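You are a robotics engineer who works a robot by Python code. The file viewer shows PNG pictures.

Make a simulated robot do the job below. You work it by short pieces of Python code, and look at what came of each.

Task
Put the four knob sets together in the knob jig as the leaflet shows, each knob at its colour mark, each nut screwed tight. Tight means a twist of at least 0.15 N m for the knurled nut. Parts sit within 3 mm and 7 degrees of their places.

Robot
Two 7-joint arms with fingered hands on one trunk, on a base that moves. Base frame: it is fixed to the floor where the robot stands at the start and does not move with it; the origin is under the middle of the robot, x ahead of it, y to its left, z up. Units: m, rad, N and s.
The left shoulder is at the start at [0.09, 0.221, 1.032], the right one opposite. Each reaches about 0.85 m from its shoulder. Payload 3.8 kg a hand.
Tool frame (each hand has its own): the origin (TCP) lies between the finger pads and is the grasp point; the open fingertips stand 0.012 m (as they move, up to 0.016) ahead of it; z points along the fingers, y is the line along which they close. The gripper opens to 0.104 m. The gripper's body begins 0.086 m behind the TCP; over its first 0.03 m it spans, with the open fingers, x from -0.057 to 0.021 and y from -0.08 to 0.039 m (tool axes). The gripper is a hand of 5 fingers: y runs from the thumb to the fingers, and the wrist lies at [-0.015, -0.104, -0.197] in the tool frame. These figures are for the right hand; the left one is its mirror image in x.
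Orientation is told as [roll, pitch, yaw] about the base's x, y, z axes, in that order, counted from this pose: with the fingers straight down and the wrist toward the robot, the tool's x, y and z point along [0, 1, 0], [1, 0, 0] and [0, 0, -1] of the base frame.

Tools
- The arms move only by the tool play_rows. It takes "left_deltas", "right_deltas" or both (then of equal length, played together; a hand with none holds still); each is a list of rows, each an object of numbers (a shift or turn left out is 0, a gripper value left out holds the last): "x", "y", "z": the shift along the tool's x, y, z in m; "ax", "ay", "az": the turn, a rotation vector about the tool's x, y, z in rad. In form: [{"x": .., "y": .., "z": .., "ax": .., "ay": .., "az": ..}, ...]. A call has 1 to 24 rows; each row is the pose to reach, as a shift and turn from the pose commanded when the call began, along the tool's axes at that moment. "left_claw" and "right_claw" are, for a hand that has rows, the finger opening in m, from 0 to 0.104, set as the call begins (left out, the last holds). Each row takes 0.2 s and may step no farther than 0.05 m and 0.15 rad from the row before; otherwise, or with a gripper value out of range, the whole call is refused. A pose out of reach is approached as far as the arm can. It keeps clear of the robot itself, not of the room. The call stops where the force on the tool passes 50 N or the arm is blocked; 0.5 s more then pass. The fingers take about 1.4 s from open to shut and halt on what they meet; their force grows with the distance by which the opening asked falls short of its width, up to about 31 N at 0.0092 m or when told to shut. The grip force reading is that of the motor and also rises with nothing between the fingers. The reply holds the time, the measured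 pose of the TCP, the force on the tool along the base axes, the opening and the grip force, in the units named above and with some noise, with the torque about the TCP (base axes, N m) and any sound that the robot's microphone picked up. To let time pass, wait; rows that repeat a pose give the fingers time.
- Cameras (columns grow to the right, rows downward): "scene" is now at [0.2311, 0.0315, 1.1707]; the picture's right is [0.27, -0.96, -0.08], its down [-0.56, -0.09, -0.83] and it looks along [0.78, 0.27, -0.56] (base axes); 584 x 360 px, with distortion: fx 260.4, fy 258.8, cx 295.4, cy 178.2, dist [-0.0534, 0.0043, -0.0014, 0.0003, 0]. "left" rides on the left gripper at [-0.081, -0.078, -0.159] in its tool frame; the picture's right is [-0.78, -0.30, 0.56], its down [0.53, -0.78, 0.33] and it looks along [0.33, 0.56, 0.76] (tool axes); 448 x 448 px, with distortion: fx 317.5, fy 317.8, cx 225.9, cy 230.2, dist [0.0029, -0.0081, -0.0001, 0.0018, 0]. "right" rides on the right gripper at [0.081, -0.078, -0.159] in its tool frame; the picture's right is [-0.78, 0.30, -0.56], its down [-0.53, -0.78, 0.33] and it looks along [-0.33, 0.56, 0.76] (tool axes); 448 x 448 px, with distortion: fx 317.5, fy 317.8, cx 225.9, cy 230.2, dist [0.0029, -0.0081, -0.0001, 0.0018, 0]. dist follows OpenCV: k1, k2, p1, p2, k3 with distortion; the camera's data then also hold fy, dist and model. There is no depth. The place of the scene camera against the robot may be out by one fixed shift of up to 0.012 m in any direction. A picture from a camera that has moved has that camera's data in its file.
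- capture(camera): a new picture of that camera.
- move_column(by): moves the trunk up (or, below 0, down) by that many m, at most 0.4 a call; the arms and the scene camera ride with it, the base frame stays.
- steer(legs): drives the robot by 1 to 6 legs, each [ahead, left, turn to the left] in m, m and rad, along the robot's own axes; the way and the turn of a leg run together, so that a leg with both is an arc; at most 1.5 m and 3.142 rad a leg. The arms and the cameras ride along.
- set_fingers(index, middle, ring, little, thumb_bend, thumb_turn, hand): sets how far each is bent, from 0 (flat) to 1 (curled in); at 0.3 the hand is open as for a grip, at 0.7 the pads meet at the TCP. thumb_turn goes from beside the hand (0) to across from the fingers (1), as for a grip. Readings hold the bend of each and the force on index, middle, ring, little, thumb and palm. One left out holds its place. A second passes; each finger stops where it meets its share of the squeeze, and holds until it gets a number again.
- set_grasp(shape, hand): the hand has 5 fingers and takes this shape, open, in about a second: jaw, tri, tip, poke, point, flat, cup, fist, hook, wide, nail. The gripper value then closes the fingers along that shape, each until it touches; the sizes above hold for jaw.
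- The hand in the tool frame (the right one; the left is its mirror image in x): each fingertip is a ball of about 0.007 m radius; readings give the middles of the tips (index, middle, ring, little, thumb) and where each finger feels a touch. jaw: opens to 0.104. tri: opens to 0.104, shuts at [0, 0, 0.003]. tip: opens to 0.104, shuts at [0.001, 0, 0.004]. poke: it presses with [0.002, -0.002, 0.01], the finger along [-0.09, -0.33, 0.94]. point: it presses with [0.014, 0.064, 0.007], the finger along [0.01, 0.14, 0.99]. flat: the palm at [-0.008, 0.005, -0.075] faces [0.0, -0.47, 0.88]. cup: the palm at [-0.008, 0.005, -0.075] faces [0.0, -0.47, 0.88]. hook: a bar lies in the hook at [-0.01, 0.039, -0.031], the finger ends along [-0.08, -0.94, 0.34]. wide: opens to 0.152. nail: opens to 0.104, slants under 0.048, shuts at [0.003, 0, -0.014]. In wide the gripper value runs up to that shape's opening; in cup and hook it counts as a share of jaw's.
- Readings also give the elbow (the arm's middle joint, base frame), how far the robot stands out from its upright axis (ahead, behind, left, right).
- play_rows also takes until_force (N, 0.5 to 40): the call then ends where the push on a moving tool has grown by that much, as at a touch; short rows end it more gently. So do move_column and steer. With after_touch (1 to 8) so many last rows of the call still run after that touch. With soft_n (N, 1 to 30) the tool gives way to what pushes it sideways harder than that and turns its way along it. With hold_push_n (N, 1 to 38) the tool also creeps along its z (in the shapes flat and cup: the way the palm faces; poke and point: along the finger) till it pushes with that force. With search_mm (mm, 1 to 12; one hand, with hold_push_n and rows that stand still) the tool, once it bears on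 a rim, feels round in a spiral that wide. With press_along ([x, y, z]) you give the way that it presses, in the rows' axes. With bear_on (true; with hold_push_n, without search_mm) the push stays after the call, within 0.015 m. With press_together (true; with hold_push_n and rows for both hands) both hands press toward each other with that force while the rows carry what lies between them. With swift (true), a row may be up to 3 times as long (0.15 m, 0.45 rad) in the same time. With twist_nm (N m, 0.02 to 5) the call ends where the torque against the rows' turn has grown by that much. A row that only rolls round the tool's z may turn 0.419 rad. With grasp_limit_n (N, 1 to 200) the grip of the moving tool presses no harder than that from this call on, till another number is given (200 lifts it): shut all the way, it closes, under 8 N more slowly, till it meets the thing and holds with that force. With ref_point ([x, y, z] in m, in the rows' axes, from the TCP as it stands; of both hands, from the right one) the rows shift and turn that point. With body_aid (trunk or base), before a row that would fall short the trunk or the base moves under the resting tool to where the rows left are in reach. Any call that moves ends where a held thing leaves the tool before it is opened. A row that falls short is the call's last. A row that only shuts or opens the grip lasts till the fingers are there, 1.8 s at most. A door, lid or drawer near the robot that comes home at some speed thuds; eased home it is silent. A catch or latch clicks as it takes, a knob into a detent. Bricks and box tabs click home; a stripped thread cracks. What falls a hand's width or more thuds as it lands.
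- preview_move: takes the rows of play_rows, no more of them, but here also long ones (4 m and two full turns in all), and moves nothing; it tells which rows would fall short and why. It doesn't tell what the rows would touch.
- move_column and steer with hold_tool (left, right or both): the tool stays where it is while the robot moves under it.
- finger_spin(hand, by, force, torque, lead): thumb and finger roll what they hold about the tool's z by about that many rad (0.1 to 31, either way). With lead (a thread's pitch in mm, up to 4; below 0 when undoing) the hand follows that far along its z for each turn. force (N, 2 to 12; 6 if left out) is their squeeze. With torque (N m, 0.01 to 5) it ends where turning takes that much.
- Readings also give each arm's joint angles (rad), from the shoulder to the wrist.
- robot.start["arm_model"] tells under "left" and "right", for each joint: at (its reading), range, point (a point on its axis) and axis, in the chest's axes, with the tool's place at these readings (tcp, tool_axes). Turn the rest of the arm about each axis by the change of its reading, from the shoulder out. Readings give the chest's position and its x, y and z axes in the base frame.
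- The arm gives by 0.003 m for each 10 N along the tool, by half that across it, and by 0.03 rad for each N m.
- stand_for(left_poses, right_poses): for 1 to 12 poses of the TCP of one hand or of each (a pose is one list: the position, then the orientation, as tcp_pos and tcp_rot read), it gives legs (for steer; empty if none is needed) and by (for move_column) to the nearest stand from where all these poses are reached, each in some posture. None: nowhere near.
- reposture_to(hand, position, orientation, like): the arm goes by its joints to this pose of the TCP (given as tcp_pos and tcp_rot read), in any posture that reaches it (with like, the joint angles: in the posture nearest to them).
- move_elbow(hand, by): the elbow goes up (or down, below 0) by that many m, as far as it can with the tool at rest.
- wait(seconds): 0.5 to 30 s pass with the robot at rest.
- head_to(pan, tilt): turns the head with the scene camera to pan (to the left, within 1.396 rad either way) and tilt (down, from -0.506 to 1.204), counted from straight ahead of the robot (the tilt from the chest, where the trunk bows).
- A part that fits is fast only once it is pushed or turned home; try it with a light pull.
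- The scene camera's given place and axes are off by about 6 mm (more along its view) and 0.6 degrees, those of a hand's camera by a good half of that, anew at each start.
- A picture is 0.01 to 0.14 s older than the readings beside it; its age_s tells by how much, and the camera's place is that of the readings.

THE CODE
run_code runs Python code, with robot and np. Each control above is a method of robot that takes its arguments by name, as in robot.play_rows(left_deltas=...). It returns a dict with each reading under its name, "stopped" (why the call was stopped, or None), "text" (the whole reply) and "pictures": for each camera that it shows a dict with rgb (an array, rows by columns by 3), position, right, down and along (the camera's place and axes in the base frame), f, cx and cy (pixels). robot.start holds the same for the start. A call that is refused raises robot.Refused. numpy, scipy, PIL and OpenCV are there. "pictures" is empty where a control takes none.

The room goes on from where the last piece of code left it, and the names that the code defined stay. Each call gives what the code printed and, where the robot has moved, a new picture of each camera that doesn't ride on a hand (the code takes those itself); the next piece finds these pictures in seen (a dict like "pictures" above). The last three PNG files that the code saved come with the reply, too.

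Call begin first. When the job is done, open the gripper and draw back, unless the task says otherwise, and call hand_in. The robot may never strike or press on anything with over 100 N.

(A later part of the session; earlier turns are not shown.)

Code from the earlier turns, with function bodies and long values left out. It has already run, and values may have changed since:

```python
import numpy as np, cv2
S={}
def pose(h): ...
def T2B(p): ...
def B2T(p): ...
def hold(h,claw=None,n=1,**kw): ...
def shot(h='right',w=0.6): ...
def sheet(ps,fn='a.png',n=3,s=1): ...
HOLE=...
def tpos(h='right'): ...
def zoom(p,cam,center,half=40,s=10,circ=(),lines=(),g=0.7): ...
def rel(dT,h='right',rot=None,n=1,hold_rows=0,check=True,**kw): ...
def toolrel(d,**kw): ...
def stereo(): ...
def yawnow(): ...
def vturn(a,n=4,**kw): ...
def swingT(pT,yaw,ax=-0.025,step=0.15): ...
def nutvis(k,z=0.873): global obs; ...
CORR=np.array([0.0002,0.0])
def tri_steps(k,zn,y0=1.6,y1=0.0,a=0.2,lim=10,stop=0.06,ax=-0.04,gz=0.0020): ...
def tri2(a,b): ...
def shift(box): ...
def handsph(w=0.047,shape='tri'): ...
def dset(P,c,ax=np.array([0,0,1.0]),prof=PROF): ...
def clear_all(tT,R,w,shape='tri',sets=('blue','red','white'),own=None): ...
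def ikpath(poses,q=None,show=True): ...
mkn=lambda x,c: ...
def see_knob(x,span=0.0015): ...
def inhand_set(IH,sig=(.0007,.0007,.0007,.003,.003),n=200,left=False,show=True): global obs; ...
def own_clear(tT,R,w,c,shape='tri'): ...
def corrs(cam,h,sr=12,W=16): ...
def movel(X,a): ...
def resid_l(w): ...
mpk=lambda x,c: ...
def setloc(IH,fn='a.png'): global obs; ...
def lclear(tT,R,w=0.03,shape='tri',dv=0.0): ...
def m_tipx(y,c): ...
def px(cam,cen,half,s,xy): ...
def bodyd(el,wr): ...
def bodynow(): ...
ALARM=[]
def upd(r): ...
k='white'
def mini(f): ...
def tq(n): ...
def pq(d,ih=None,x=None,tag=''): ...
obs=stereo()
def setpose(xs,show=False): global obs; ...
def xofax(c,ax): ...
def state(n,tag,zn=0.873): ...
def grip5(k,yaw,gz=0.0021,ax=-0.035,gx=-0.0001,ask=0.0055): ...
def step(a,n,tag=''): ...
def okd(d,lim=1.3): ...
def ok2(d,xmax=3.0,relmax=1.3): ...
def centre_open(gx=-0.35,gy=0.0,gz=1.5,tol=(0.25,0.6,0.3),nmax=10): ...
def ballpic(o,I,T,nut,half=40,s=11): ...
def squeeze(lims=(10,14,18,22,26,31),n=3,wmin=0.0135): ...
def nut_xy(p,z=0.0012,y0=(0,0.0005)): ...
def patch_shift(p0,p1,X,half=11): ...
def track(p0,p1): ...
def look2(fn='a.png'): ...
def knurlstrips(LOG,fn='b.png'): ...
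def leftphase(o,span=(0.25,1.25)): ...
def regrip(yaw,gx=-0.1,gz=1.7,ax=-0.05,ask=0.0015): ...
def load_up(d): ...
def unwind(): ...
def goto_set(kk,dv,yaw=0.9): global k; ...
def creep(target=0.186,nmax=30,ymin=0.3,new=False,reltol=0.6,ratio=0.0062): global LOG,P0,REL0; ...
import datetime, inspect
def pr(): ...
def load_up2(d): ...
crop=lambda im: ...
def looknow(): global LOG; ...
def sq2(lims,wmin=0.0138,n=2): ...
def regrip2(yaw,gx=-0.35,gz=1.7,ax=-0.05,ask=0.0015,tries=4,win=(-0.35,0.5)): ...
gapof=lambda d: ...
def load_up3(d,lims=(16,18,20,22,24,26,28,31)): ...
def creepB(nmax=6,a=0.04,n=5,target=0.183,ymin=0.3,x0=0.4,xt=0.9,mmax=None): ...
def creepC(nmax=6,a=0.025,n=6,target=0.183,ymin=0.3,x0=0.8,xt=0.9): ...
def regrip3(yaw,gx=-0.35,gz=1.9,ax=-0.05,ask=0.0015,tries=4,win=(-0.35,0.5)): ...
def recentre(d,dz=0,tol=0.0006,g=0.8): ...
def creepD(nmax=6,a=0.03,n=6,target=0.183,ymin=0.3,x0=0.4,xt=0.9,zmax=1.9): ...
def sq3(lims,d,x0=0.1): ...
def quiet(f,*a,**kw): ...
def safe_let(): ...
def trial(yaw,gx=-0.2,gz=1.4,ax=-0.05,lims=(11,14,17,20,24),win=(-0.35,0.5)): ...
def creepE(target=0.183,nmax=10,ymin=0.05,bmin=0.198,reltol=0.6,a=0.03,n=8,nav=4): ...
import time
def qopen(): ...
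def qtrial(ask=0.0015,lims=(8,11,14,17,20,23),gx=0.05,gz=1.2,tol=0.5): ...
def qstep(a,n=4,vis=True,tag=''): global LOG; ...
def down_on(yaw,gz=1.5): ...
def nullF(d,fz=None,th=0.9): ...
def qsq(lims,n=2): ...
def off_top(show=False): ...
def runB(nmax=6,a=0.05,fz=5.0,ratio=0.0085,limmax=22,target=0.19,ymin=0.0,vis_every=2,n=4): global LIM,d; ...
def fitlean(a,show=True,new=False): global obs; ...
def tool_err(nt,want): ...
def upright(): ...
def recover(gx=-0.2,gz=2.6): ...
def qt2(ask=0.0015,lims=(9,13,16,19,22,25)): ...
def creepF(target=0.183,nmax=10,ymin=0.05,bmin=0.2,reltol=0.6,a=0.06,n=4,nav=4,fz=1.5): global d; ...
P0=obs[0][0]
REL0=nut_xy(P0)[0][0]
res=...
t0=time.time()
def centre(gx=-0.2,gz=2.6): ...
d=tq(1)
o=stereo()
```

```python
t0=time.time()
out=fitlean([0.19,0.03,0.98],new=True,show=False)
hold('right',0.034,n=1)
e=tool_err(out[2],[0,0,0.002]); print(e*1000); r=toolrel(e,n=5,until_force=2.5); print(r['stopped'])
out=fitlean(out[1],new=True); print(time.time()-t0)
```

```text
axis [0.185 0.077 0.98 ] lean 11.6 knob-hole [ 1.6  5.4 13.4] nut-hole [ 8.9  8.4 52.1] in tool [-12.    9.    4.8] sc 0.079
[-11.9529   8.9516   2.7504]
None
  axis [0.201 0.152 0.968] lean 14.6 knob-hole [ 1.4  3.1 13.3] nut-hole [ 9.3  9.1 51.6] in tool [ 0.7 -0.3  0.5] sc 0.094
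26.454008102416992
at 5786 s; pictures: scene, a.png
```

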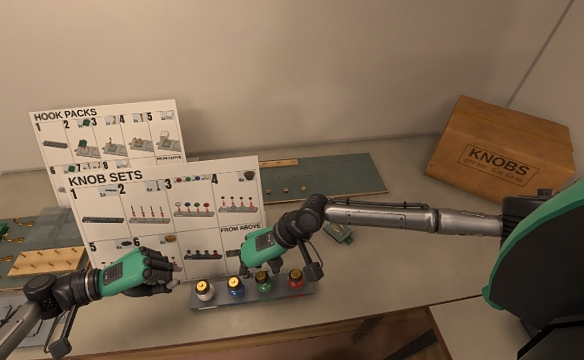

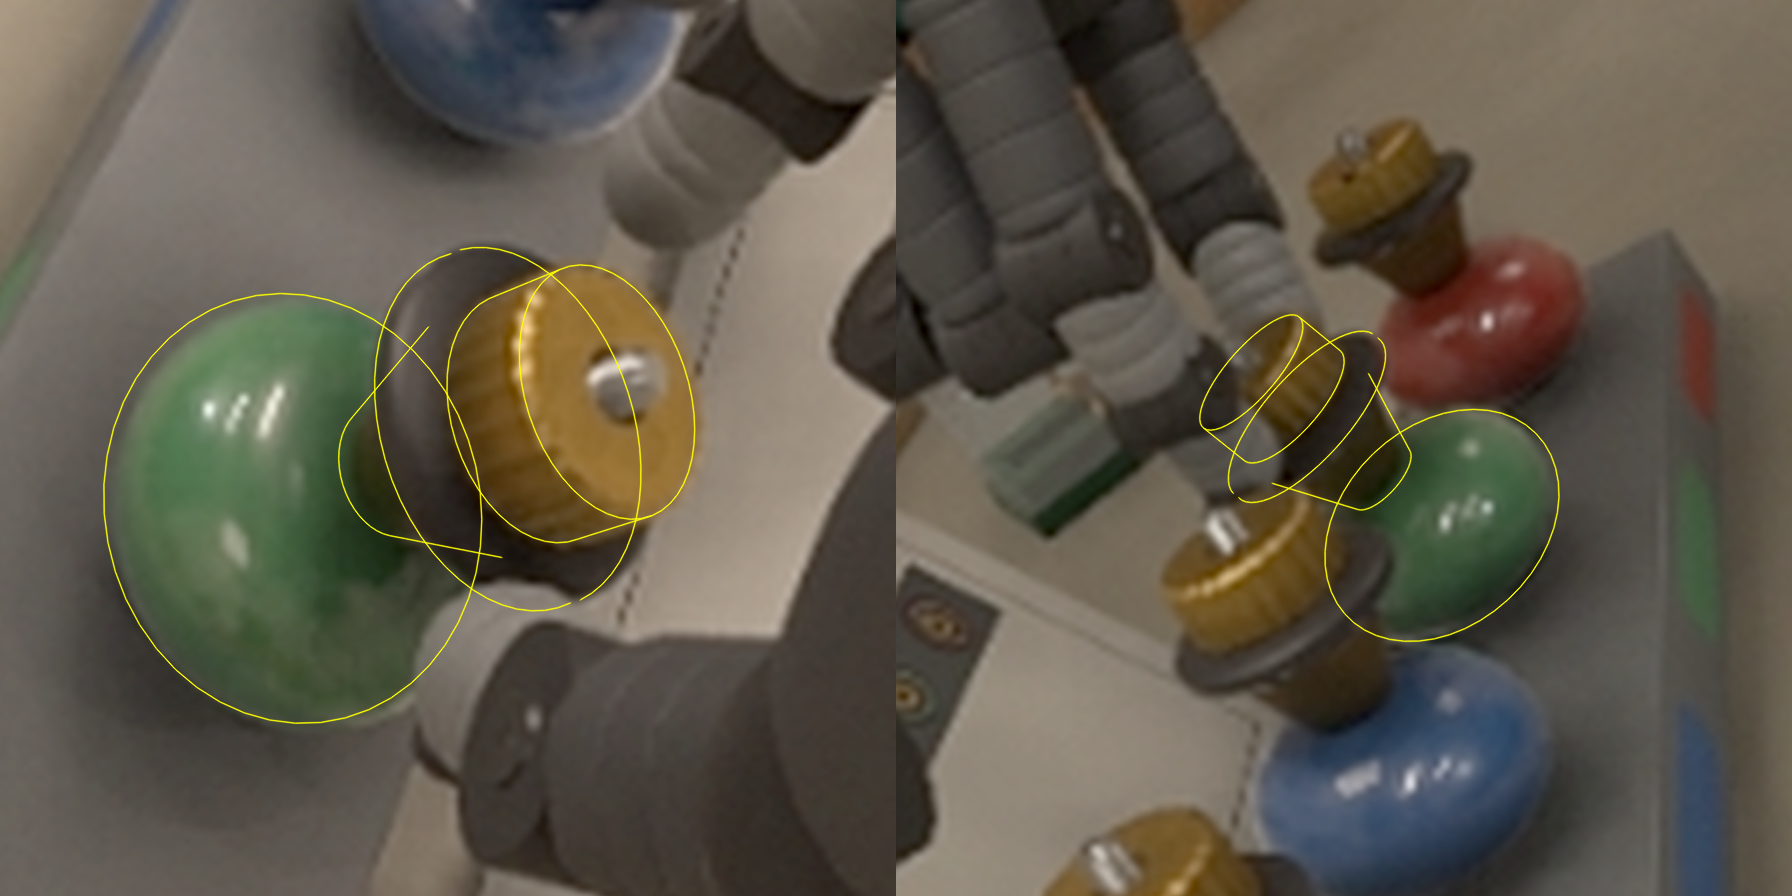

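```python
t0=time.time()
rel([0,0,0.001],n=1)
r=upd(robot.play_rows(right_deltas=[{'ax':0.04*(i+1)} for i in range(3)],until_force=2.5)); print(r['stopped'],S['right_tcp_rot'])
p0,Ra=pose('right'); print('tool z in T',np.round(B2T(Ra[:,2]),3),'set axis',np.round(out[1],3))
assert B2T(Ra[:,2])[1]<-0.03
hold('right',0.0015,n=3,grasp_limit_n=5); d=tq(1); print(np.round(d['F'],1),np.round(d['f'],1),gapof(d),np.round(d['tp'],1).tolist())
assert min(d['f'])>2.5 and gapof(d)>26
mv=np.r_[HOLE[k][:2]+CORR-out[2][:2],0]*0.93
for i in range(3):
    rel(list(mv/3+[0,0,0.0]),n=3); upd(robot.play_rows(right_deltas=[{'ax':-0.04}])); d=tq(1); print(np.round(d['F'],1),np.round(d['f'],1),gapof(d))
    if np.linalg.norm(d['F'])>5: break
out=fitlean([0.02,0.01,1],new=True); print(time.time()-t0)
```

```text
None [-0.003, 0.07, 1.818]
tool z in T [ 0.005 -0.07  -0.998] set axis [0.201 0.152 0.968]
[-0.2 -0.1  0.3] [5.  5.2] 30.2 [[2.1, 8.8, 3.6], [0.6, -12.1, 2.6]]
[-0.1  0.1  0.9] [5.  5.2] 30.2
[0.2 0.2 0.9] [4.6 4.8] 30.5
[0.3 0.8 0.4] [5.2 4.6] 30.5
  axis [-0.04  -0.04   0.998] lean 3.2 knob-hole [-0.8  0.2 12.4] nut-hole [-2.3 -1.4 51.8] in tool [ 4.  -2.   2.2] sc 0.089
50.97120428085327
at 5797 s; pictures: scene, a.png
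```

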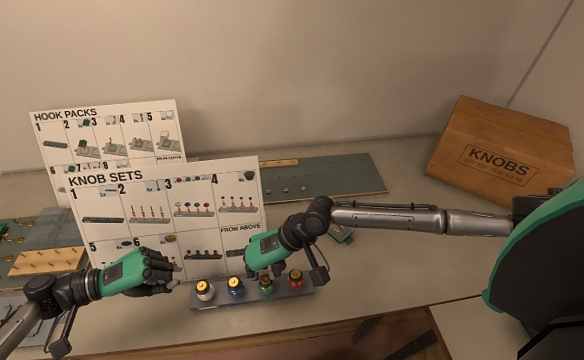

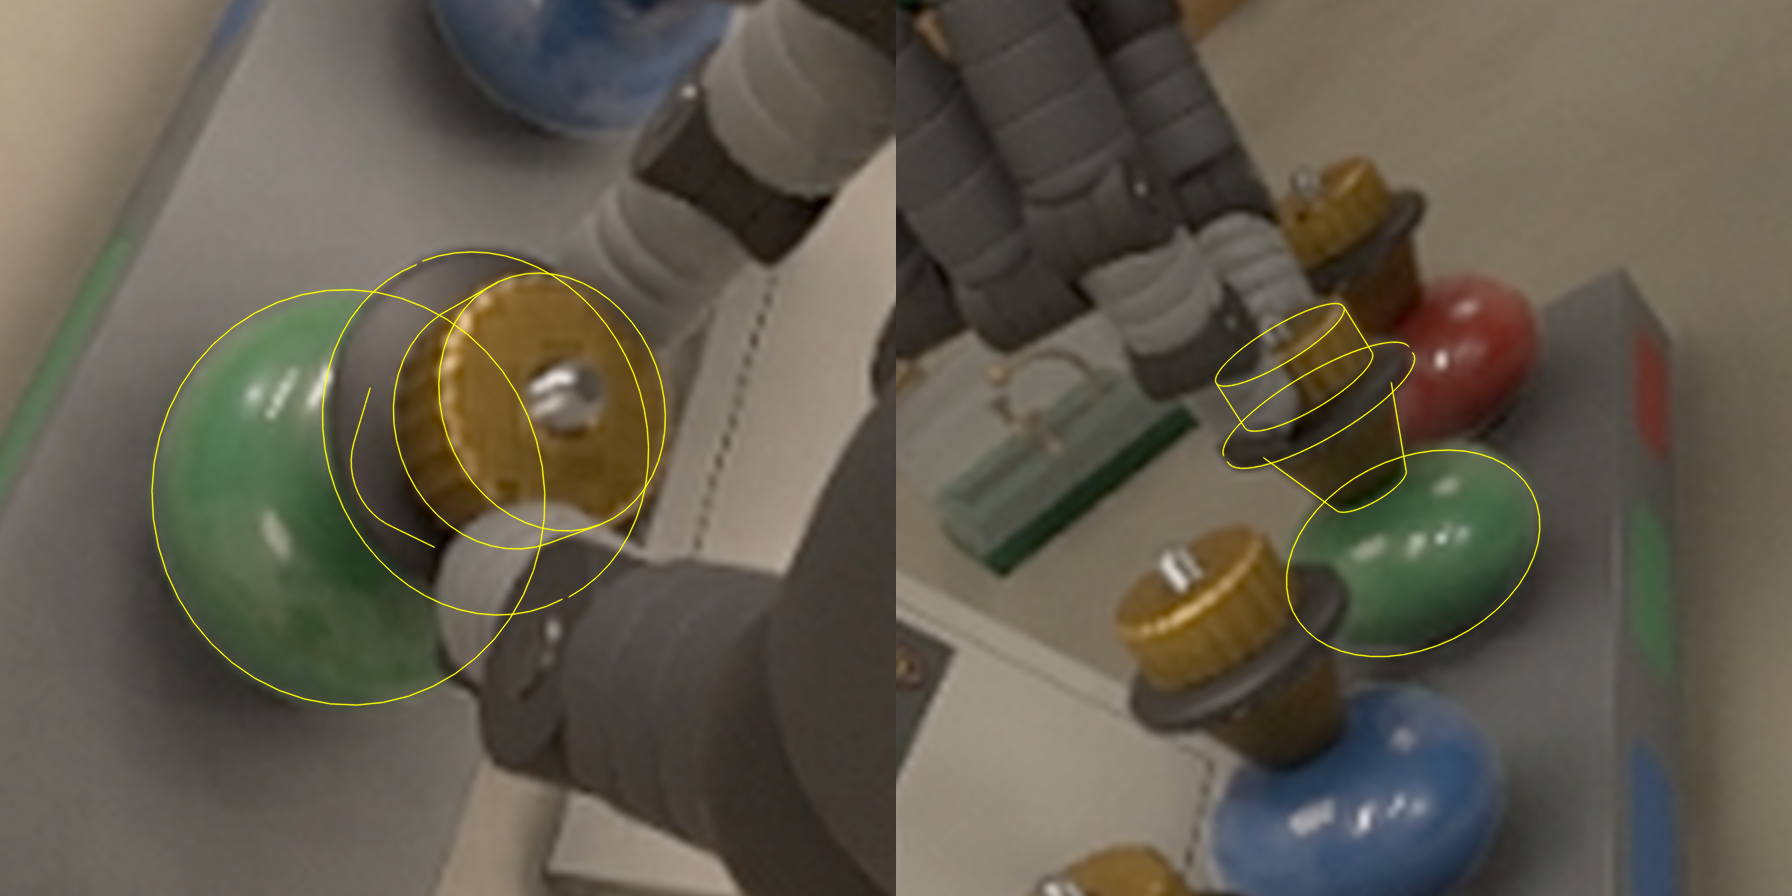

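```python
t0=time.time()
rel([0.0012,0.0008,0],n=2); hold('right',0.029,n=2,grasp_limit_n=200)
print(upright())
swingT(np.r_[HOLE[k][:2]+CORR,0.8775],1.80,ax=-0.05); print(S['right_tcp_rot'])
def grip_checked(ask=0.003,gx=-0.2,gz=2.7,tries=4):
    for t in range(tries):
        centre(gx,gz)
        hold('right',ask,n=3,grasp_limit_n=5); d=tq(2); R_=[nutvis(k,0.873) for _ in range(2)]; ih=np.mean([r_[1] for r_ in R_],0)*1000; x=np.mean([r_[0] for r_ in R_],0)
        print('  5N nut',np.round(ih,2),'abs z',[round(r_[0][2],4) for r_ in R_],'off',np.round((x[:2]-HOLE[k][:2])*1000,1),'tp',np.round(d['tp'],1).tolist(),'T',np.round(d['T'],1).tolist(),'w',d['w'],'Fz %.1f'%d['F'][2])
        d['x']=x; d['ih']=ih
        if abs(ih[0]-0.0)<0.45 and abs(ih[1])<1.4 and 2.0<ih[2]<3.3: return True,d
        hold('right',0.029,n=2,grasp_limit_n=200); gx-=np.clip(0.5*ih[0],-0.3,0.3); gz+=np.clip(0.4*(2.6-ih[2]),-0.3,0.4)
    return False,d
ok,d=grip_checked(); print(ok, time.time()-t0)
```

```text
[ 2.4443 -2.1023  1.8988]
[0.0, -0.055, 2.031]
  5N nut [-0.04 -2.07  1.82] abs z [np.float64(0.874), np.float64(0.874)] off [ 0.5 -1.3] tp [[-0.2, 9.4, 5.2], [-0.1, -12.4, 3.2]] T [[-0.2, 13.6, 5.8], [-0.4, -18.1, 2.9]] w 0.0119 Fz -0.0
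  5N nut [-0.19 -0.42  2.32] abs z [np.float64(0.8735), np.float64(0.8734)] off [0.3 0.3] tp [[-0.5, 9.9, 4.0], [-0.2, -10.6, 2.9]] T [[-0.4, 15.0, 4.5], [0.6, -16.2, 3.2]] w 0.0151 Fz 0.0
True 107.2198805809021
at 5814 s; pictures: scene
```

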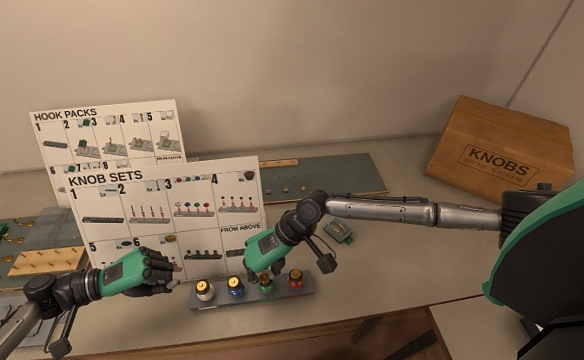

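```python
t0=time.time()
res,d=qsq((9,13,16,19,22,25),n=1); print(res,time.time()-t0)
```

```text
9 N: f [8. 8.] gap 29.5 Mz 0.030 F [-0.3 -0.5  0.1] tx [-0.6  0.9] ty [  9.6 -10.6] tz [3.4 4.1]
  13 N: f [12. 12.] gap 29.5 Mz 0.010 F [-0.1 -0.2  0.1] tx [0.  1.1] ty [ 10.7 -10.8] tz [3.7 3.4]
  16 N: f [15. 15.] gap 29.5 Mz 0.000 F [ 0.2 -0.3 -0.2] tx [0.3 0.2] ty [ 10.1 -10.3] tz [4.9 2.9]
  19 N: f [19. 19.] gap 28.8 Mz 0.000 F [ 0.4  0.  -0.1] tx [-0.4  1.3] ty [ 11.6 -10.6] tz [4.6 3.7]
  22 N: f [21. 21.] gap 28.7 Mz 0.030 F [ 0.6  0.2 -0.1] tx [1.5 1.3] ty [ 10.3 -10.2] tz [4.  2.8]
  25 N: f [23. 23.] gap 29.0 Mz -0.030 F [-0.5 -0.4 -0. ] tx [0.4 0.4] ty [10.6 -9.9] tz [4.  2.8]
A 34.54572296142578
at 5821 s; pictures: scene
```

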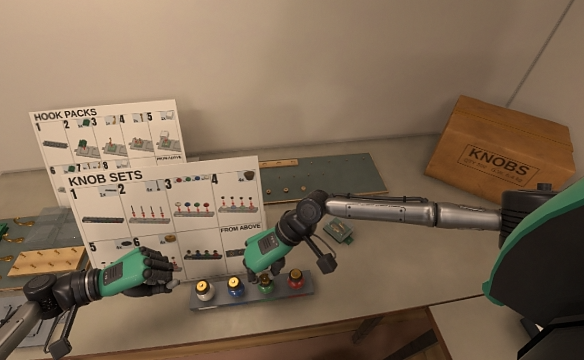

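```python
t0=time.time()
res,d=qsq((28,31),n=1); d=state(1,'full')
assert res=='A' and abs(d['ih'][0])<0.9
for i in range(3):
    if d['F'][2]>0.4: break
    rel([0,0,-0.0004],n=1); d=tq(2); print('push',np.round(d['F'],1))
d=state(2,'seated'); LOG=[(k,yawnow(),d,obs)]; P0=obs[0][0]; REL0=nut_xy(P0)[0][0]; print('rel0',REL0)
print(creepF(target=0.10,nmax=8,nav=2,n=3,fz=0.9)); print(time.time()-t0)
```

```text
28 N: f [26. 26.] gap 29.8 Mz 0.010 F [ 0.3 -0.2  0.1] tx [-0.7  0.3] ty [ 10.3 -10.5] tz [4.6 2.6]
  31 N: f [28. 28.] gap 28.8 Mz 0.030 F [ 0.1 -0.4 -0.4] tx [1.3 1.2] ty [10.6 -9.5] tz [3.9 3.5]
full yaw 1.804 Mz 0.000(n1) Mxy [0. 0.] F [ 0.6 -0.5 -0.1] f [27.8 27.9] I [ 0.5 14.   4.3] T [  1.6 -15.5   3.2] tI [ 1.  10.4  3.9] tT [  1.1 -10.3   2.9] nut [1.  0.  0.9] [-1.1  0. ] 0.8751
Traceback (most recent call last):
  File "code450", line 3, in <module>
    assert res=='A' and abs(d['ih'][0])<0.9
           ^^^^^^^^^^^^^^^^^^^^^^^^^^^^^^^^
AssertionError
at 5824 s; pictures: scene
```

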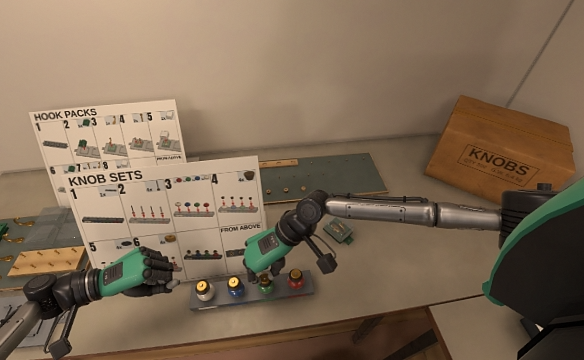

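```python
d=state(2,'again'); print(nut_xy(obs[0][0])); LOG=[(k,yawnow(),d,obs)]; look2()
```

```text
again yaw 1.804 Mz 0.000(n2) Mxy [0.   0.01] F [ 0.4 -0.1  0.1] f [27.6 27.8] I [ 0.5 14.   4.3] T [  1.6 -15.5   3.2] tI [ 0.8 11.2  3.7] tT [  1.  -10.1   3. ] nut [ 1.  -0.1  0.7] [-1.2 -0. ] 0.8752
(array([ 0.7594, -0.6234]), np.float64(0.07865471384967661))
at 5825 s; pictures: scene, a.png
```

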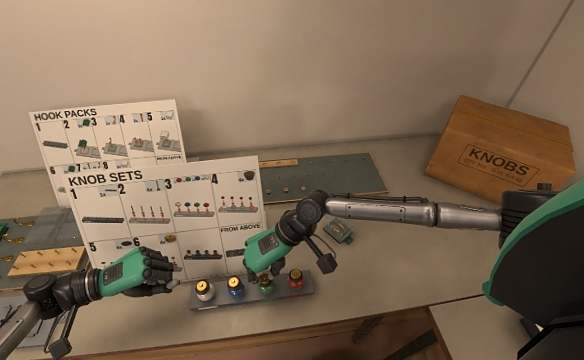

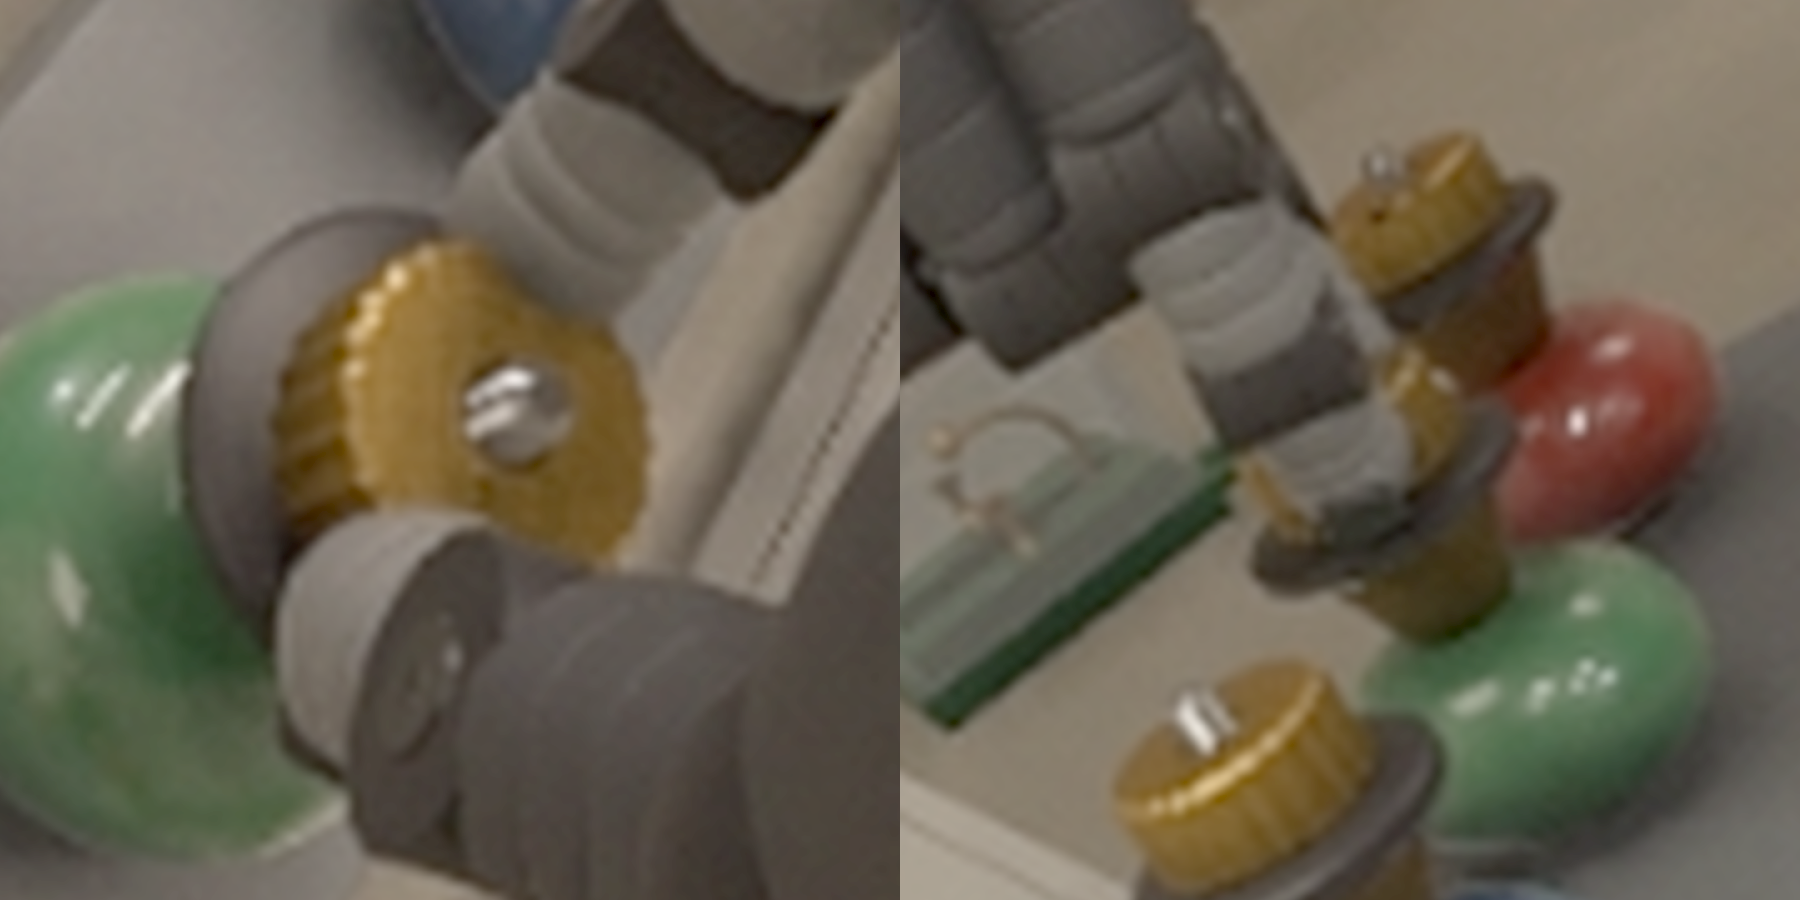

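```python
t0=time.time(); print(k)
d=tq(2); print(np.round(d['F'],1),np.round(d['f'],1),gapof(d),yawnow())
assert gapof(d)>26.5 and min(d['f'])>25
for i in range(2):
    if d['F'][2]>0.4: break
    rel([0,0,-0.0004],n=1); d=tq(2); print('push',np.round(d['F'],1))
P0=shot(w=0.5); REL0=nut_xy(P0)[0][0]; print('rel0',REL0); d['x']=np.r_[HOLE[k][:2],0.873,0,0]; LOG=[(k,yawnow(),d,None)]
print(creepF(target=0.10,nmax=8,nav=2,n=3,fz=0.9)); print(time.time()-t0)
```

```text
green
[ 0.  -0.3 -0. ] [27.6 27.7] 29.5 1.8039999999999998
push [0.3 0.2 0.3]
push [-0.1  0.   0.6]
rel0 0.5929178676438975
yaw 1.743 Mz 0.000 F [ 0.1 -0.3  0.6] f [28.  28.2] nut [0.32 0.01] dI [0.06 0.03] dT [-0.45 -0.08] rel 0.51 tz [4.5 3. ] gap 29.2 
yaw 1.683 Mz 0.017 F [-0.1 -0.2  0.9] f [28.8 28.9] nut [ 0.29 -0.31] dI [-0.31  0.04] dT [-0.36 -0.28] rel 0.63 tz [4.  3.3] gap 29.0 
yaw 1.622 Mz 0.017 F [ 0.3 -0.3  0.6] f [29.3 29.5] nut [ 0.17 -0.35] dI [-0.27  0.01] dT [-0.54 -0.36] rel 0.57 tz [4.1 2.8] gap 29.0 
yaw 1.566 Mz 0.050 F [ 0.3 -0.4  0.6] f [29.1 29.5] nut [-0.08 -0.69] dI [-0.01 -0.03] dT [-1.2 -0.4] rel 0.53 tz [3.8 3. ] gap 29.3 
yaw 1.507 Mz 0.080 F [ 0.4 -0.1  1.1] f [29.5 29.7] nut [ 0.36 -0.85] dI [-0.16 -0.05] dT [-0.12 -0.5 ] rel 0.50 tz [4.  2.9] gap 29.7 
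yaw 1.450 Mz 0.103 F [ 0.7 -0.   1.5] f [29.3 29.6] nut [ 0.38 -0.81] dI [-0.19 -0.03] dT [-0.07 -0.52] rel 0.51 tz [4.4 2.6] gap 28.1 
yaw 1.383 Mz 0.120 F [ 1.1 -0.3  1.4] f [29.4 29.8] nut [ 0.16 -0.64] dI [-0.05 -0.02] dT [-0.21 -0.5 ] rel 0.29 tz [4.3 3. ] gap 28.5 
('tight', np.float64(0.11166666666666666))
149.4658706188202
at 5849 s; pictures: scene
```

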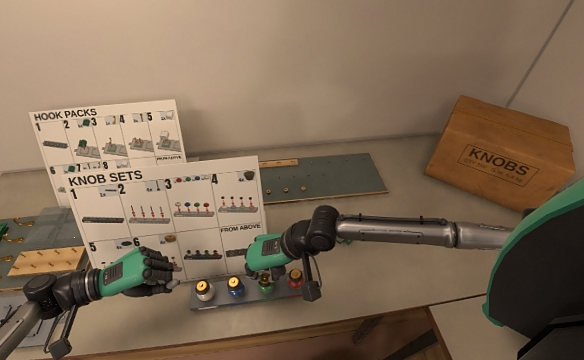

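```python
t0=time.time()
print(creepF(target=0.183,nmax=12,nav=4,n=4,fz=1.1,a=0.045,reltol=0.65)); print(bodynow(),ALARM,time.time()-t0)
```

```text
yaw 1.342 Mz 0.098 F [ 0.6 -0.1  1.8] f [29.6 29.8] nut [ 0.1  -0.73] dI [-0.18  0.22] dT [-0.38 -0.74] rel 0.38 tz [4.3 2.8] gap 28.5 
yaw 1.300 Mz 0.113 F [ 0.3 -0.   1. ] f [31.  30.9] nut [-0.17 -0.61] dI [-0.21  0.28] dT [-0.8 -0.6] rel 0.34 tz [2.9 3. ] gap 27.9 
yaw 1.249 Mz 0.120 F [ 0.6 -0.1  1.1] f [30.2 30. ] nut [ 0.4  -0.84] dI [-0.24  0.25] dT [ 0.1  -0.61] rel 0.47 tz [4.2 3. ] gap 28.4 
yaw 1.207 Mz 0.133 F [ 1.5 -0.2  1. ] f [29.9 29.9] nut [ 0.38 -0.83] dI [-0.04  0.23] dT [ 0.06 -0.62] rel 0.37 tz [4.  3.1] gap 29.1 
yaw 1.161 Mz 0.145 F [0.8 0.  0.6] f [30.2 30.2] nut [ 0.3  -0.81] dI [0.01 0.25] dT [-0.18 -0.62] rel 0.38 tz [4. 3.] gap 29.1 
yaw 1.118 Mz 0.060 F [0.1 0.1 1.3] f [29.1 28.5] nut [-0.25 -0.54] dI [ 0.2  -1.21] dT [-1.86  1.66] rel 0.58 tz [3.3 2.6] gap 26.0 
('drift', np.float64(0.060000000000000005))
0.32667975858872483 [] 130.7143383026123
at 5869 s; pictures: scene
```

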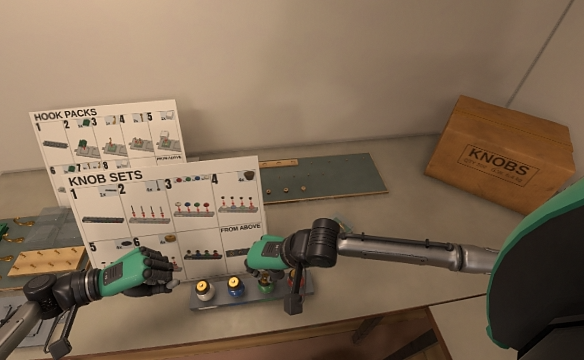

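```python
d=state(3,'now'); print(gapof(d),d['w']); LOG.append((k,yawnow(),d,obs)); look2()
```

```text
now yaw 1.118 Mz 0.027(n3) Mxy [0.01 0.  ] F [-0.1  0.2  1.1] f [27.8 27.4] I [ 0.9 10.4  2.7] T [ -0.3 -13.3   1.7] tI [1.3 9.9 2.7] tT [ -0.  -11.4   1.9] nut [-0.2 -0.3  2.3] [ 0.3 -0.2] 0.8726
23.7 0.0119
at 5871 s; pictures: scene, a.png
```

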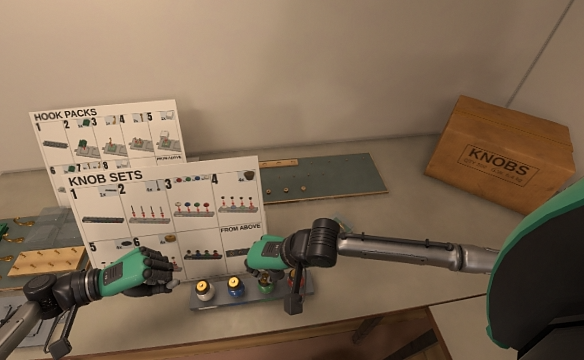

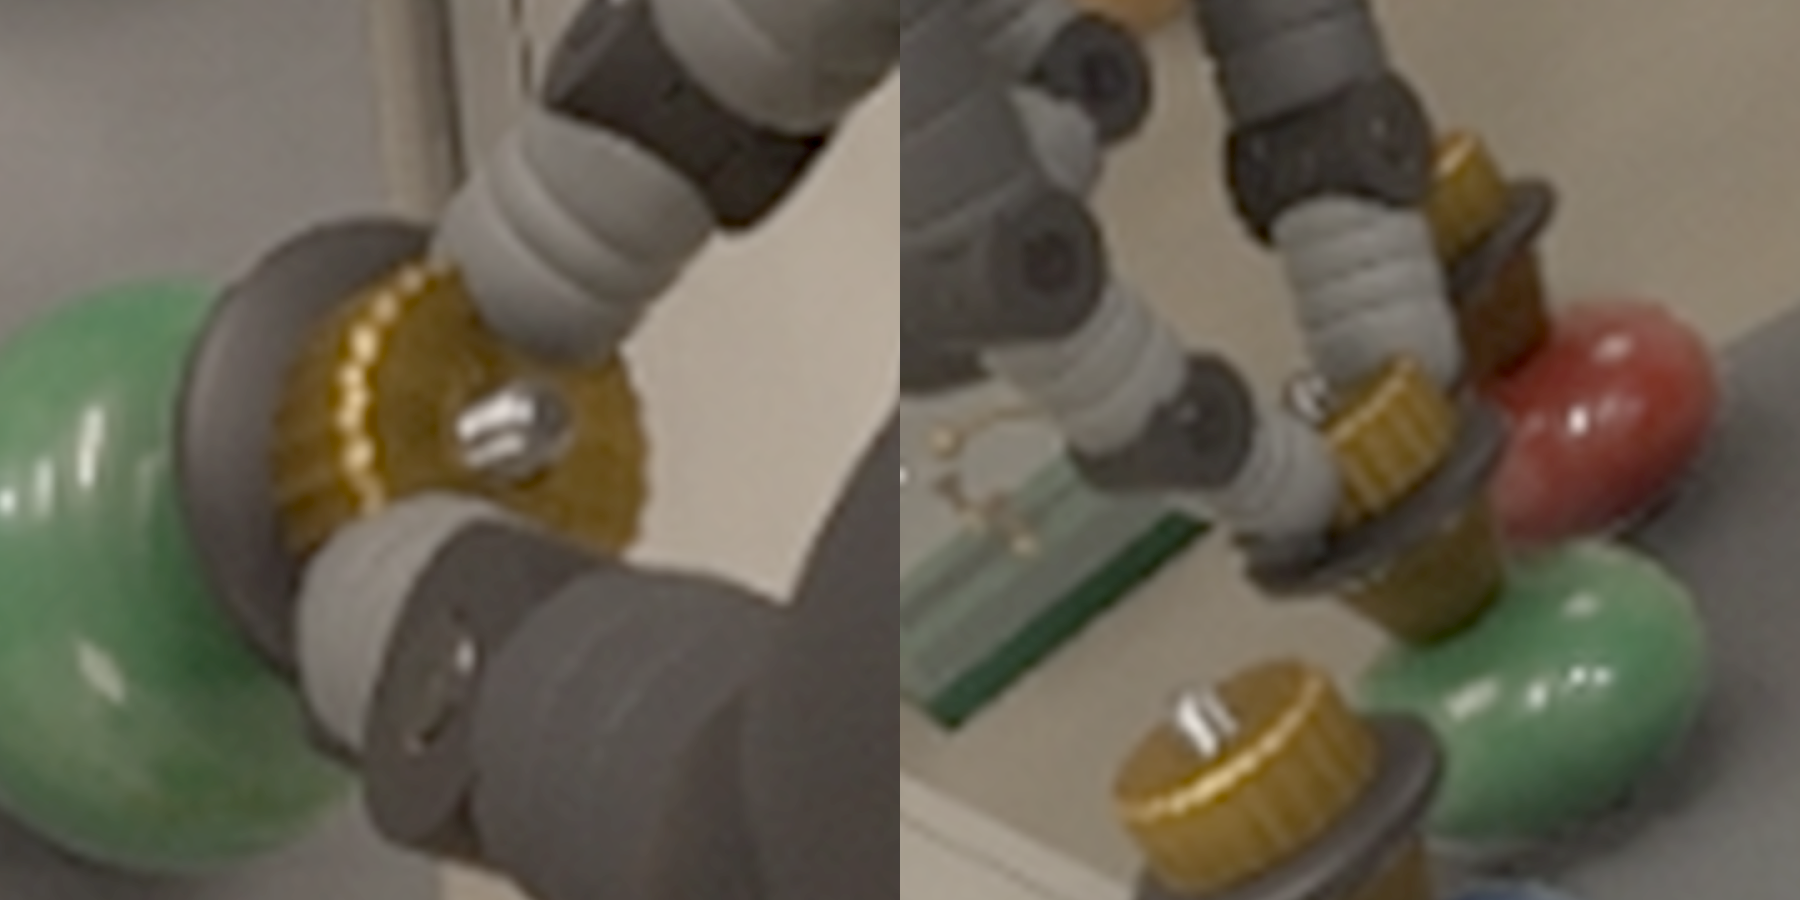

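```python
t0=time.time()
hold('right',None,n=1,grasp_limit_n=6); F=tq(1)['F']; print(np.round(F,1))
if F[2]>9: recover()
else: hold('right',0.029,n=2,grasp_limit_n=200)
print(upright())
swingT(np.r_[HOLE[k][:2]+CORR,0.8775],1.38,ax=-0.05)
def grip_checked(ask=0.003,gx=-0.2,gz=2.9,tries=4):
    for t in range(tries):
        centre(gx,gz)
        hold('right',ask,n=3,grasp_limit_n=5); d=tq(2); R_=[nutvis(k,0.873) for _ in range(2)]; ih=np.mean([r_[1] for r_ in R_],0)*1000; x=np.mean([r_[0] for r_ in R_],0)
        print('  5N nut',np.round(ih,2),'abs z',[round(float(r_[0][2]),4) for r_ in R_],'off',np.round((x[:2]-HOLE[k][:2])*1000,1),'tp',np.round(d['tp'],1).tolist(),'T',np.round(d['T'],1).tolist(),'w',d['w'],'Fz %.1f'%d['F'][2])
        d['x']=x; d['ih']=ih
        if abs(ih[0]-0.0)<0.45 and abs(ih[1])<1.4 and 2.2<ih[2]<3.2: return True,d
        hold('right',0.029,n=2,grasp_limit_n=200); gx-=np.clip(0.5*ih[0],-0.3,0.3); gz+=np.clip(0.4*(2.6-ih[2]),-0.3,0.4)
    return False,d
ok,d=grip_checked(); print(ok)
if ok: res,d=qsq((9,13,16,19,22,25,28,31),n=1); print(res)
print(time.time()-t0)
```

```text
[0.2 0.2 1.8]
[ 0.0351 -0.4945  1.8151]
  5N nut [ 0.32 -1.65  2.3 ] abs z [0.8731, 0.8731] off [-0.4 -1.3] tp [[1.0, 9.0, 3.8], [-0.6, -12.2, 2.9]] T [[-0.4, 14.3, 4.7], [-0.3, -17.5, 3.3]] w 0.0146 Fz 0.3
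  5N nut [-0.01  0.57  2.22] abs z [0.8734, 0.8734] off [0.2 1.2] tp [[1.3, 10.7, 3.0], [-0.1, -10.0, 3.1]] T [[0.0, 16.1, 4.0], [-0.2, -16.0, 3.4]] w 0.019 Fz 0.0
True
  9 N: f [9. 9.] gap 30.8 Mz 0.000 F [-0.3 -0.3  0. ] tx [0.7 0.5] ty [  9.6 -11.1] tz [3.7 3. ]
  13 N: f [12. 12.] gap 30.3 Mz -0.030 F [ 0.   0.2 -0.2] tx [ 1.8 -0.2] ty [ 11.6 -10.3] tz [4.7 3.4]
  16 N: f [14. 14.] gap 30.1 Mz 0.010 F [0.3 0.  0.2] tx [-0.2 -0.2] ty [ 11.8 -10.6] tz [3.7 3.5]
  19 N: f [17. 17.] gap 29.4 Mz 0.000 F [ 0.1 -0.3  0.2] tx [ 0.2 -0.1] ty [  9.  -10.3] tz [2.8 3.1]
  22 N: f [18. 27.] gap 17.1 Mz 0.000 F [-0.6 -1.8  7.7] tx [-2.5 -0.6] ty [10.4 -8.8] tz [9.6 8.1]
B
161.2580771446228
at 5901 s; pictures: scene
```

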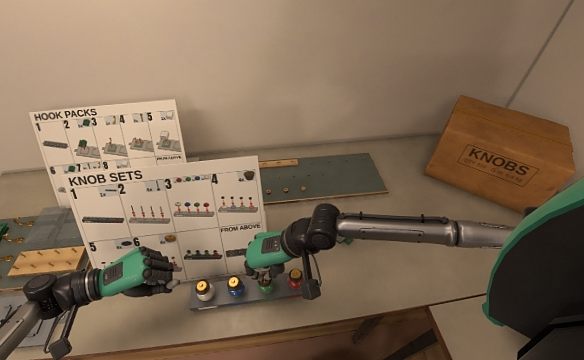

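```python
t0=time.time()
def free_hand():
    d=tq(1); top=gapof(d)<20.5 or d['F'][2]>7
    hold('right',None,n=1,grasp_limit_n=5)
    if top:
        rel([0,0,0.002])
        for i in range(10):
            F=tq(1)['F']
            if F[2]<1.0: break
            rel([0,0,0.0025 if F[2]>5 else 0.0015],grasp_limit_n=3)
        rel([0,0,0.003]); hold('right',0.018,n=1,grasp_limit_n=200); hold('right',0.029,n=2)
    else: hold('right',0.029,n=2,grasp_limit_n=200)
    return upright()
print(free_hand())
swingT(np.r_[HOLE[k][:2]+CORR,tpos()[2]],1.80,ax=-0.05)
def grip_checked(ask=0.003,gx=-0.2,gz=3.0,tries=5,zwin=(2.3,3.3),wmax=0.0172):
    centre(gx,gz)
    for t in range(tries):
        hold('right',ask,n=3,grasp_limit_n=5); d=tq(2)
        if d['w']>wmax and t<tries-2:
            print('  w',d['w'],'again'); hold('right',0.029,n=2,grasp_limit_n=200); continue
        x,ih,sc=nutvis(k,0.873); ih=ih*1000
        print('  5N nut',np.round(ih,2),'abs z %.4f'%x[2],'off',np.round((x[:2]-HOLE[k][:2])*1000,1),'tp',np.round(d['tp'],1).tolist(),'T',np.round(d['T'],1).tolist(),'w',d['w'],'Fz %.1f'%d['F'][2])
        d['x']=x; d['ih']=ih; z=ih[2]+(x[2]-0.873)*1000
        if abs(ih[0]-0.0)<0.5 and abs(ih[1])<1.5 and zwin[0]<z<zwin[1]: return True,d
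        hold('right',0.029,n=2,grasp_limit_n=200); gx-=np.clip(0.5*ih[0],-0.3,0.3); gz+=np.clip(0.4*(2.8-z),-0.3,0.3); centre(gx,gz)
    return False,d
ok,d=grip_checked(); print(ok)
if ok: res,d=qsq((9,13,16,19,22,25,28,31),n=1); print(res)
print(time.time()-t0)
```

```text
[-0.5171 -0.9085 13.7093]
  5N nut [ 1.38 -1.05  1.2 ] abs z 0.8752 off [-0.5 -0.8] tp [[-0.8, 10.7, 4.2], [0.9, -11.4, 2.7]] T [[-0.3, 14.2, 4.9], [0.1, -16.0, 2.9]] w 0.0143 Fz 0.4
  5N nut [ 0.79 -1.59  0.73] abs z 0.8748 off [-0.6 -1.2] tp [[0.2, 9.4, 3.8], [1.0, -12.0, 2.8]] T [[-0.2, 13.9, 4.0], [0.3, -16.7, 3.6]] w 0.0141 Fz 0.5
  5N nut [-0.91 -1.11  2.43] abs z 0.8734 off [ 0.1 -1.3] tp [[0.4, 9.8, 4.4], [-0.1, -11.2, 4.0]] T [[-0.9, 13.6, 5.0], [0.4, -17.3, 3.3]] w 0.0127 Fz -0.2
  5N nut [ 0.24 -0.28  0.97] abs z 0.8748 off [-1.2 -1. ] tp [[0.4, 10.5, 3.8], [1.1, -10.1, 4.2]] T [[-0.3, 16.3, 4.3], [0.7, -15.7, 2.6]] w 0.0141 Fz 0.3
True
  9 N: f [9. 9.] gap 31.2 Mz 0.010 F [ 0.2 -0.4 -0.1] tx [0.5 0.3] ty [11.2 -9.5] tz [3.9 4.1]
  13 N: f [13. 13.] gap 30.8 Mz 0.020 F [ 0.   0.  -0.1] tx [0.1 0.5] ty [ 11.7 -10.2] tz [3.8 4. ]
  16 N: f [15. 16.] gap 29.9 Mz 0.040 F [ 0.2 -0.1 -0.6] tx [-0.1 -0.5] ty [11.1 -9.9] tz [3.8 3.1]
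  19 N: f [19. 19.] gap 29.3 Mz 0.000 F [-0.1 -0.1  0.1] tx [ 1.1 -0.1] ty [11.5 -9.8] tz [4.3 3.3]
  22 N: f [23. 33.] gap 17.6 Mz 0.020 F [ 0.9 -1.6 13.4] tx [-0.2 -0.3] ty [  9.8 -10.1] tz [9.5 8. ]
B
235.2422070503235
at 5946 s; pictures: scene
```

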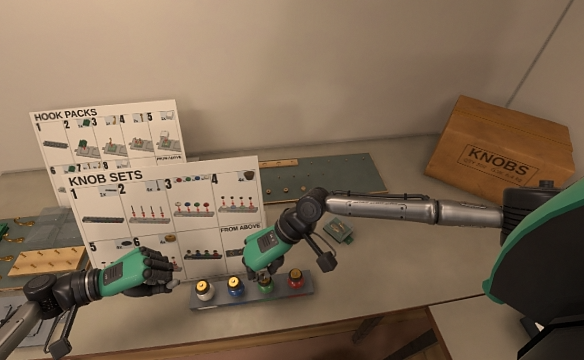

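```python
t0=time.time()
print(free_hand())
def attempt(yaw,ask=0.0043):
    swingT(np.r_[HOLE[k][:2]+CORR,max(tpos()[2],0.8775)],yaw,ax=-0.05)
    ok,d=grip_checked(ask=ask,gx=-0.15,gz=3.0,tries=4,wmax=1)
    if not ok: return 'off',d
    return qsq((9,13,16,19,22,25,28,31),n=1)
res,d=attempt(1.25); print(res)
print(time.time()-t0)
```

```text
[-0.1223 -0.525  14.9832]
  5N nut [-0.38  0.23  2.49] abs z 0.8726 off [0.6 0.6] tp [[-0.2, 10.1, 2.1], [-0.0, -9.9, 2.8]] T [[-0.6, 14.6, 3.6], [-0.3, -15.7, 3.2]] w 0.0187 Fz -0.2
  5N nut [0.39 0.2  3.3 ] abs z 0.8726 off [-0.  -0.1] tp [[0.3, 10.0, 3.7], [0.2, -10.1, 4.0]] T [[-0.6, 15.0, 4.3], [-1.1, -16.2, 3.2]] w 0.0137 Fz 0.0
  9 N: f [9. 9.] gap 31.2 Mz -0.010 F [ 0.  -0.   0.2] tx [-0.4 -0.1] ty [ 10.2 -10.6] tz [4.1 2.7]
  13 N: f [13. 13.] gap 30.7 Mz 0.010 F [ 0.2 -0.3  0.1] tx [0.2 0. ] ty [ 10.6 -10.1] tz [4.3 3.3]
  16 N: f [16. 16.] gap 30.0 Mz 0.000 F [-0.3 -0.2  0.4] tx [-0.1  0.5] ty [ 10.6 -11. ] tz [4.2 3. ]
  19 N: f [19. 19.] gap 29.7 Mz 0.010 F [-0.2  0.1  0.2] tx [ 1.2 -0.2] ty [ 10.6 -10.4] tz [4. 3.]
  22 N: f [21. 21.] gap 29.7 Mz -0.030 F [-0.  -0.3  0.4] tx [-0.4 -0.5] ty [ 10.4 -10. ] tz [4.2 3.6]
  25 N: f [24. 24.] gap 30.2 Mz 0.000 F [ 0.4  0.3 -0.2] tx [0.5 1.2] ty [ 11.  -10.4] tz [4.1 3. ]
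  28 N: f [25. 24.] gap 30.2 Mz -0.020 F [-0.1 -0.3 -0.3] tx [-0.2  1.3] ty [ 10.9 -10.4] tz [4.3 3. ]
  31 N: f [24. 24.] gap 30.2 Mz 0.020 F [ 0.  -0.2 -0. ] tx [-0.6  1.1] ty [ 10.5 -10. ] tz [4.2 3.6]
A
170.77634739875793
at 5980 s; pictures: scene
```

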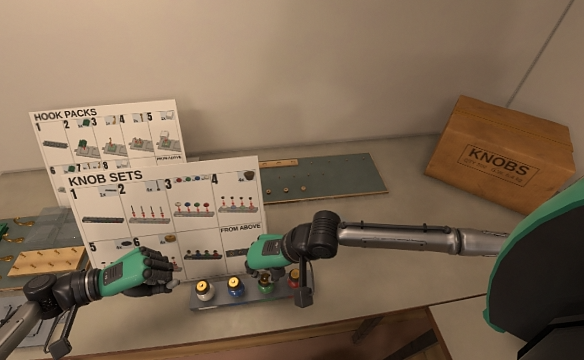

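```python
t0=time.time()
for i in range(2):
    if d['F'][2]>0.4: break
    rel([0,0,-0.0004],n=1); d=tq(2); print('push',np.round(d['F'],1))
d=state(1,'seated'); P0=obs[0][0]; REL0=nut_xy(P0)[0][0]; print('rel0',REL0); LOG=[(k,yawnow(),d,obs)]
res=creepF(target=0.12,nmax=10,nav=2,n=3,fz=0.9,a=0.06); print(res,time.time()-t0)
```

```text
push [0.2 0.2 0.4]
seated yaw 1.254 Mz 0.030(n1) Mxy [0.01 0.02] F [ 0.2 -0.2  0.4] f [24.6 24.4] I [ 1.4 13.8  4.1] T [ -1.8 -13.9   3.6] tI [ 1.3 10.9  4.7] tT [ -1.7 -10.2   3.8] nut [0.4 0.5 3.2] [-0.6  0.4] 0.8726
rel0 1.135172086644807
yaw 1.191 Mz 0.003 F [ 0.3 -0.1  0.9] f [24.4 24.4] nut [ 1.73 -0.48] dI [ 0.04 -0.02] dT [ 1.18 -0.27] rel 1.12 tz [3.9 3. ] gap 29.0 
yaw 1.131 Mz 0.073 F [ 0.8 -0.1  0.9] f [24.8 24.8] nut [ 1.33 -0.33] dI [-0.81  0.02] dT [ 1.49 -0.41] rel 0.99 tz [4.4 3.3] gap 29.1 
yaw 1.077 Mz 0.077 F [ 0.1 -1.1  1.2] f [24.4 25.5] nut [ 1.37 -0.73] dI [-0.83 -0.01] dT [ 1.3  -0.48] rel 1.14 tz [3.7 2.6] gap 29.0 
yaw 1.015 Mz 0.110 F [ 0.3 -0.6  0.8] f [24.9 25.4] nut [ 1.05 -0.56] dI [-0.8   0.01] dT [ 0.97 -0.4 ] rel 0.96 tz [4.2 3. ] gap 29.0 
yaw 0.956 Mz 0.100 F [ 0.9 -0.1  0.8] f [25.2 25.2] nut [ 0.65 -0.43] dI [-0.8   0.07] dT [ 0.49 -0.38] rel 0.81 tz [4.3 3.4] gap 28.9 
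yaw 0.894 Mz 0.137 F [ 0.7 -1.   1. ] f [24.2 24.8] nut [ 1.42 -0.62] dI [-0.73  0.02] dT [ 1.62 -0.56] rel 0.98 tz [4.  2.9] gap 29.2 
yaw 0.839 Mz 0.117 F [ 0.6 -0.6  0.8] f [24.3 24.7] nut [ 1.11 -0.46] dI [-0.74  0.02] dT [ 1.39 -0.55] rel 0.79 tz [4.2 3.1] gap 28.8 
('tight', np.float64(0.12666666666666668)) 123.57295846939087
at 6002 s; pictures: scene
```

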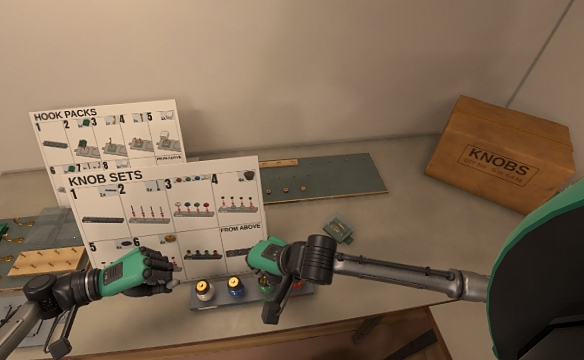

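```python
t0=time.time()
res=creepF(target=0.18,nmax=9,nav=4,n=3,fz=0.9,a=0.05,reltol=0.7); print(res,bodynow(),time.time()-t0)
```

```text
yaw 0.781 Mz 0.107 F [ 0.1 -0.5  0.7] f [24.4 24.9] nut [ 1.05 -0.68] dI [-0.71  0.03] dT [ 1.15 -0.56] rel 0.83 tz [4.2 2.9] gap 28.8 
yaw 0.733 Mz 0.140 F [-0.3 -0.9  0.6] f [25.1 26. ] nut [ 0.59 -0.71] dI [-0.74  0.02] dT [ 0.03 -0.55] rel 0.94 tz [3.7 3.3] gap 28.6 
yaw 0.688 Mz 0.170 F [-0.2 -0.5  0.8] f [25.6 26. ] nut [ 0.8 -0.2] dI [-0.8   0.12] dT [ 0.42 -0.66] rel 0.99 tz [4.1 3.3] gap 28.7 
yaw 0.634 Mz 0.170 F [ 0.6 -1.4  1.2] f [25.5 26.3] nut [ 1.   -0.73] dI [-0.82  0.09] dT [ 1.35 -0.83] rel 0.73 tz [3.7 2.7] gap 29.2 
yaw 0.586 Mz 0.187 F [ 0.5 -1.3  0.9] f [25.2 26. ] nut [ 1.37 -0.74] dI [-0.76  0.  ] dT [ 1.91 -0.84] rel 0.80 tz [4.7 3. ] gap 29.3 
yaw 0.533 Mz 0.097 F [ 0.5 -1.4  0.9] f [23.1 23.7] nut [ 1.45 -0.54] dI [ 0.02 -0.06] dT [ 1.12 -0.63] rel 0.88 tz [3.8 3.4] gap 31.7 
yaw 0.482 Mz 0.153 F [ 0.7 -0.8  0.8] f [23.5 23.6] nut [ 1.46 -0.65] dI [-0.78  0.02] dT [ 1.95 -0.81] rel 0.88 tz [4.  2.7] gap 29.4 
yaw 0.427 Mz 0.020 F [-0.1  0.3  0.8] f [21.3 20.4] nut [ 1.64 -0.75] dI [ 0.15 -2.17] dT [1.32 1.75] rel 0.90 tz [4.1 1.8] gap 23.9 
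('drift', np.float64(0.02)) 0.2482568940826917 128.08147740364075
at 6025 s; pictures: scene
```

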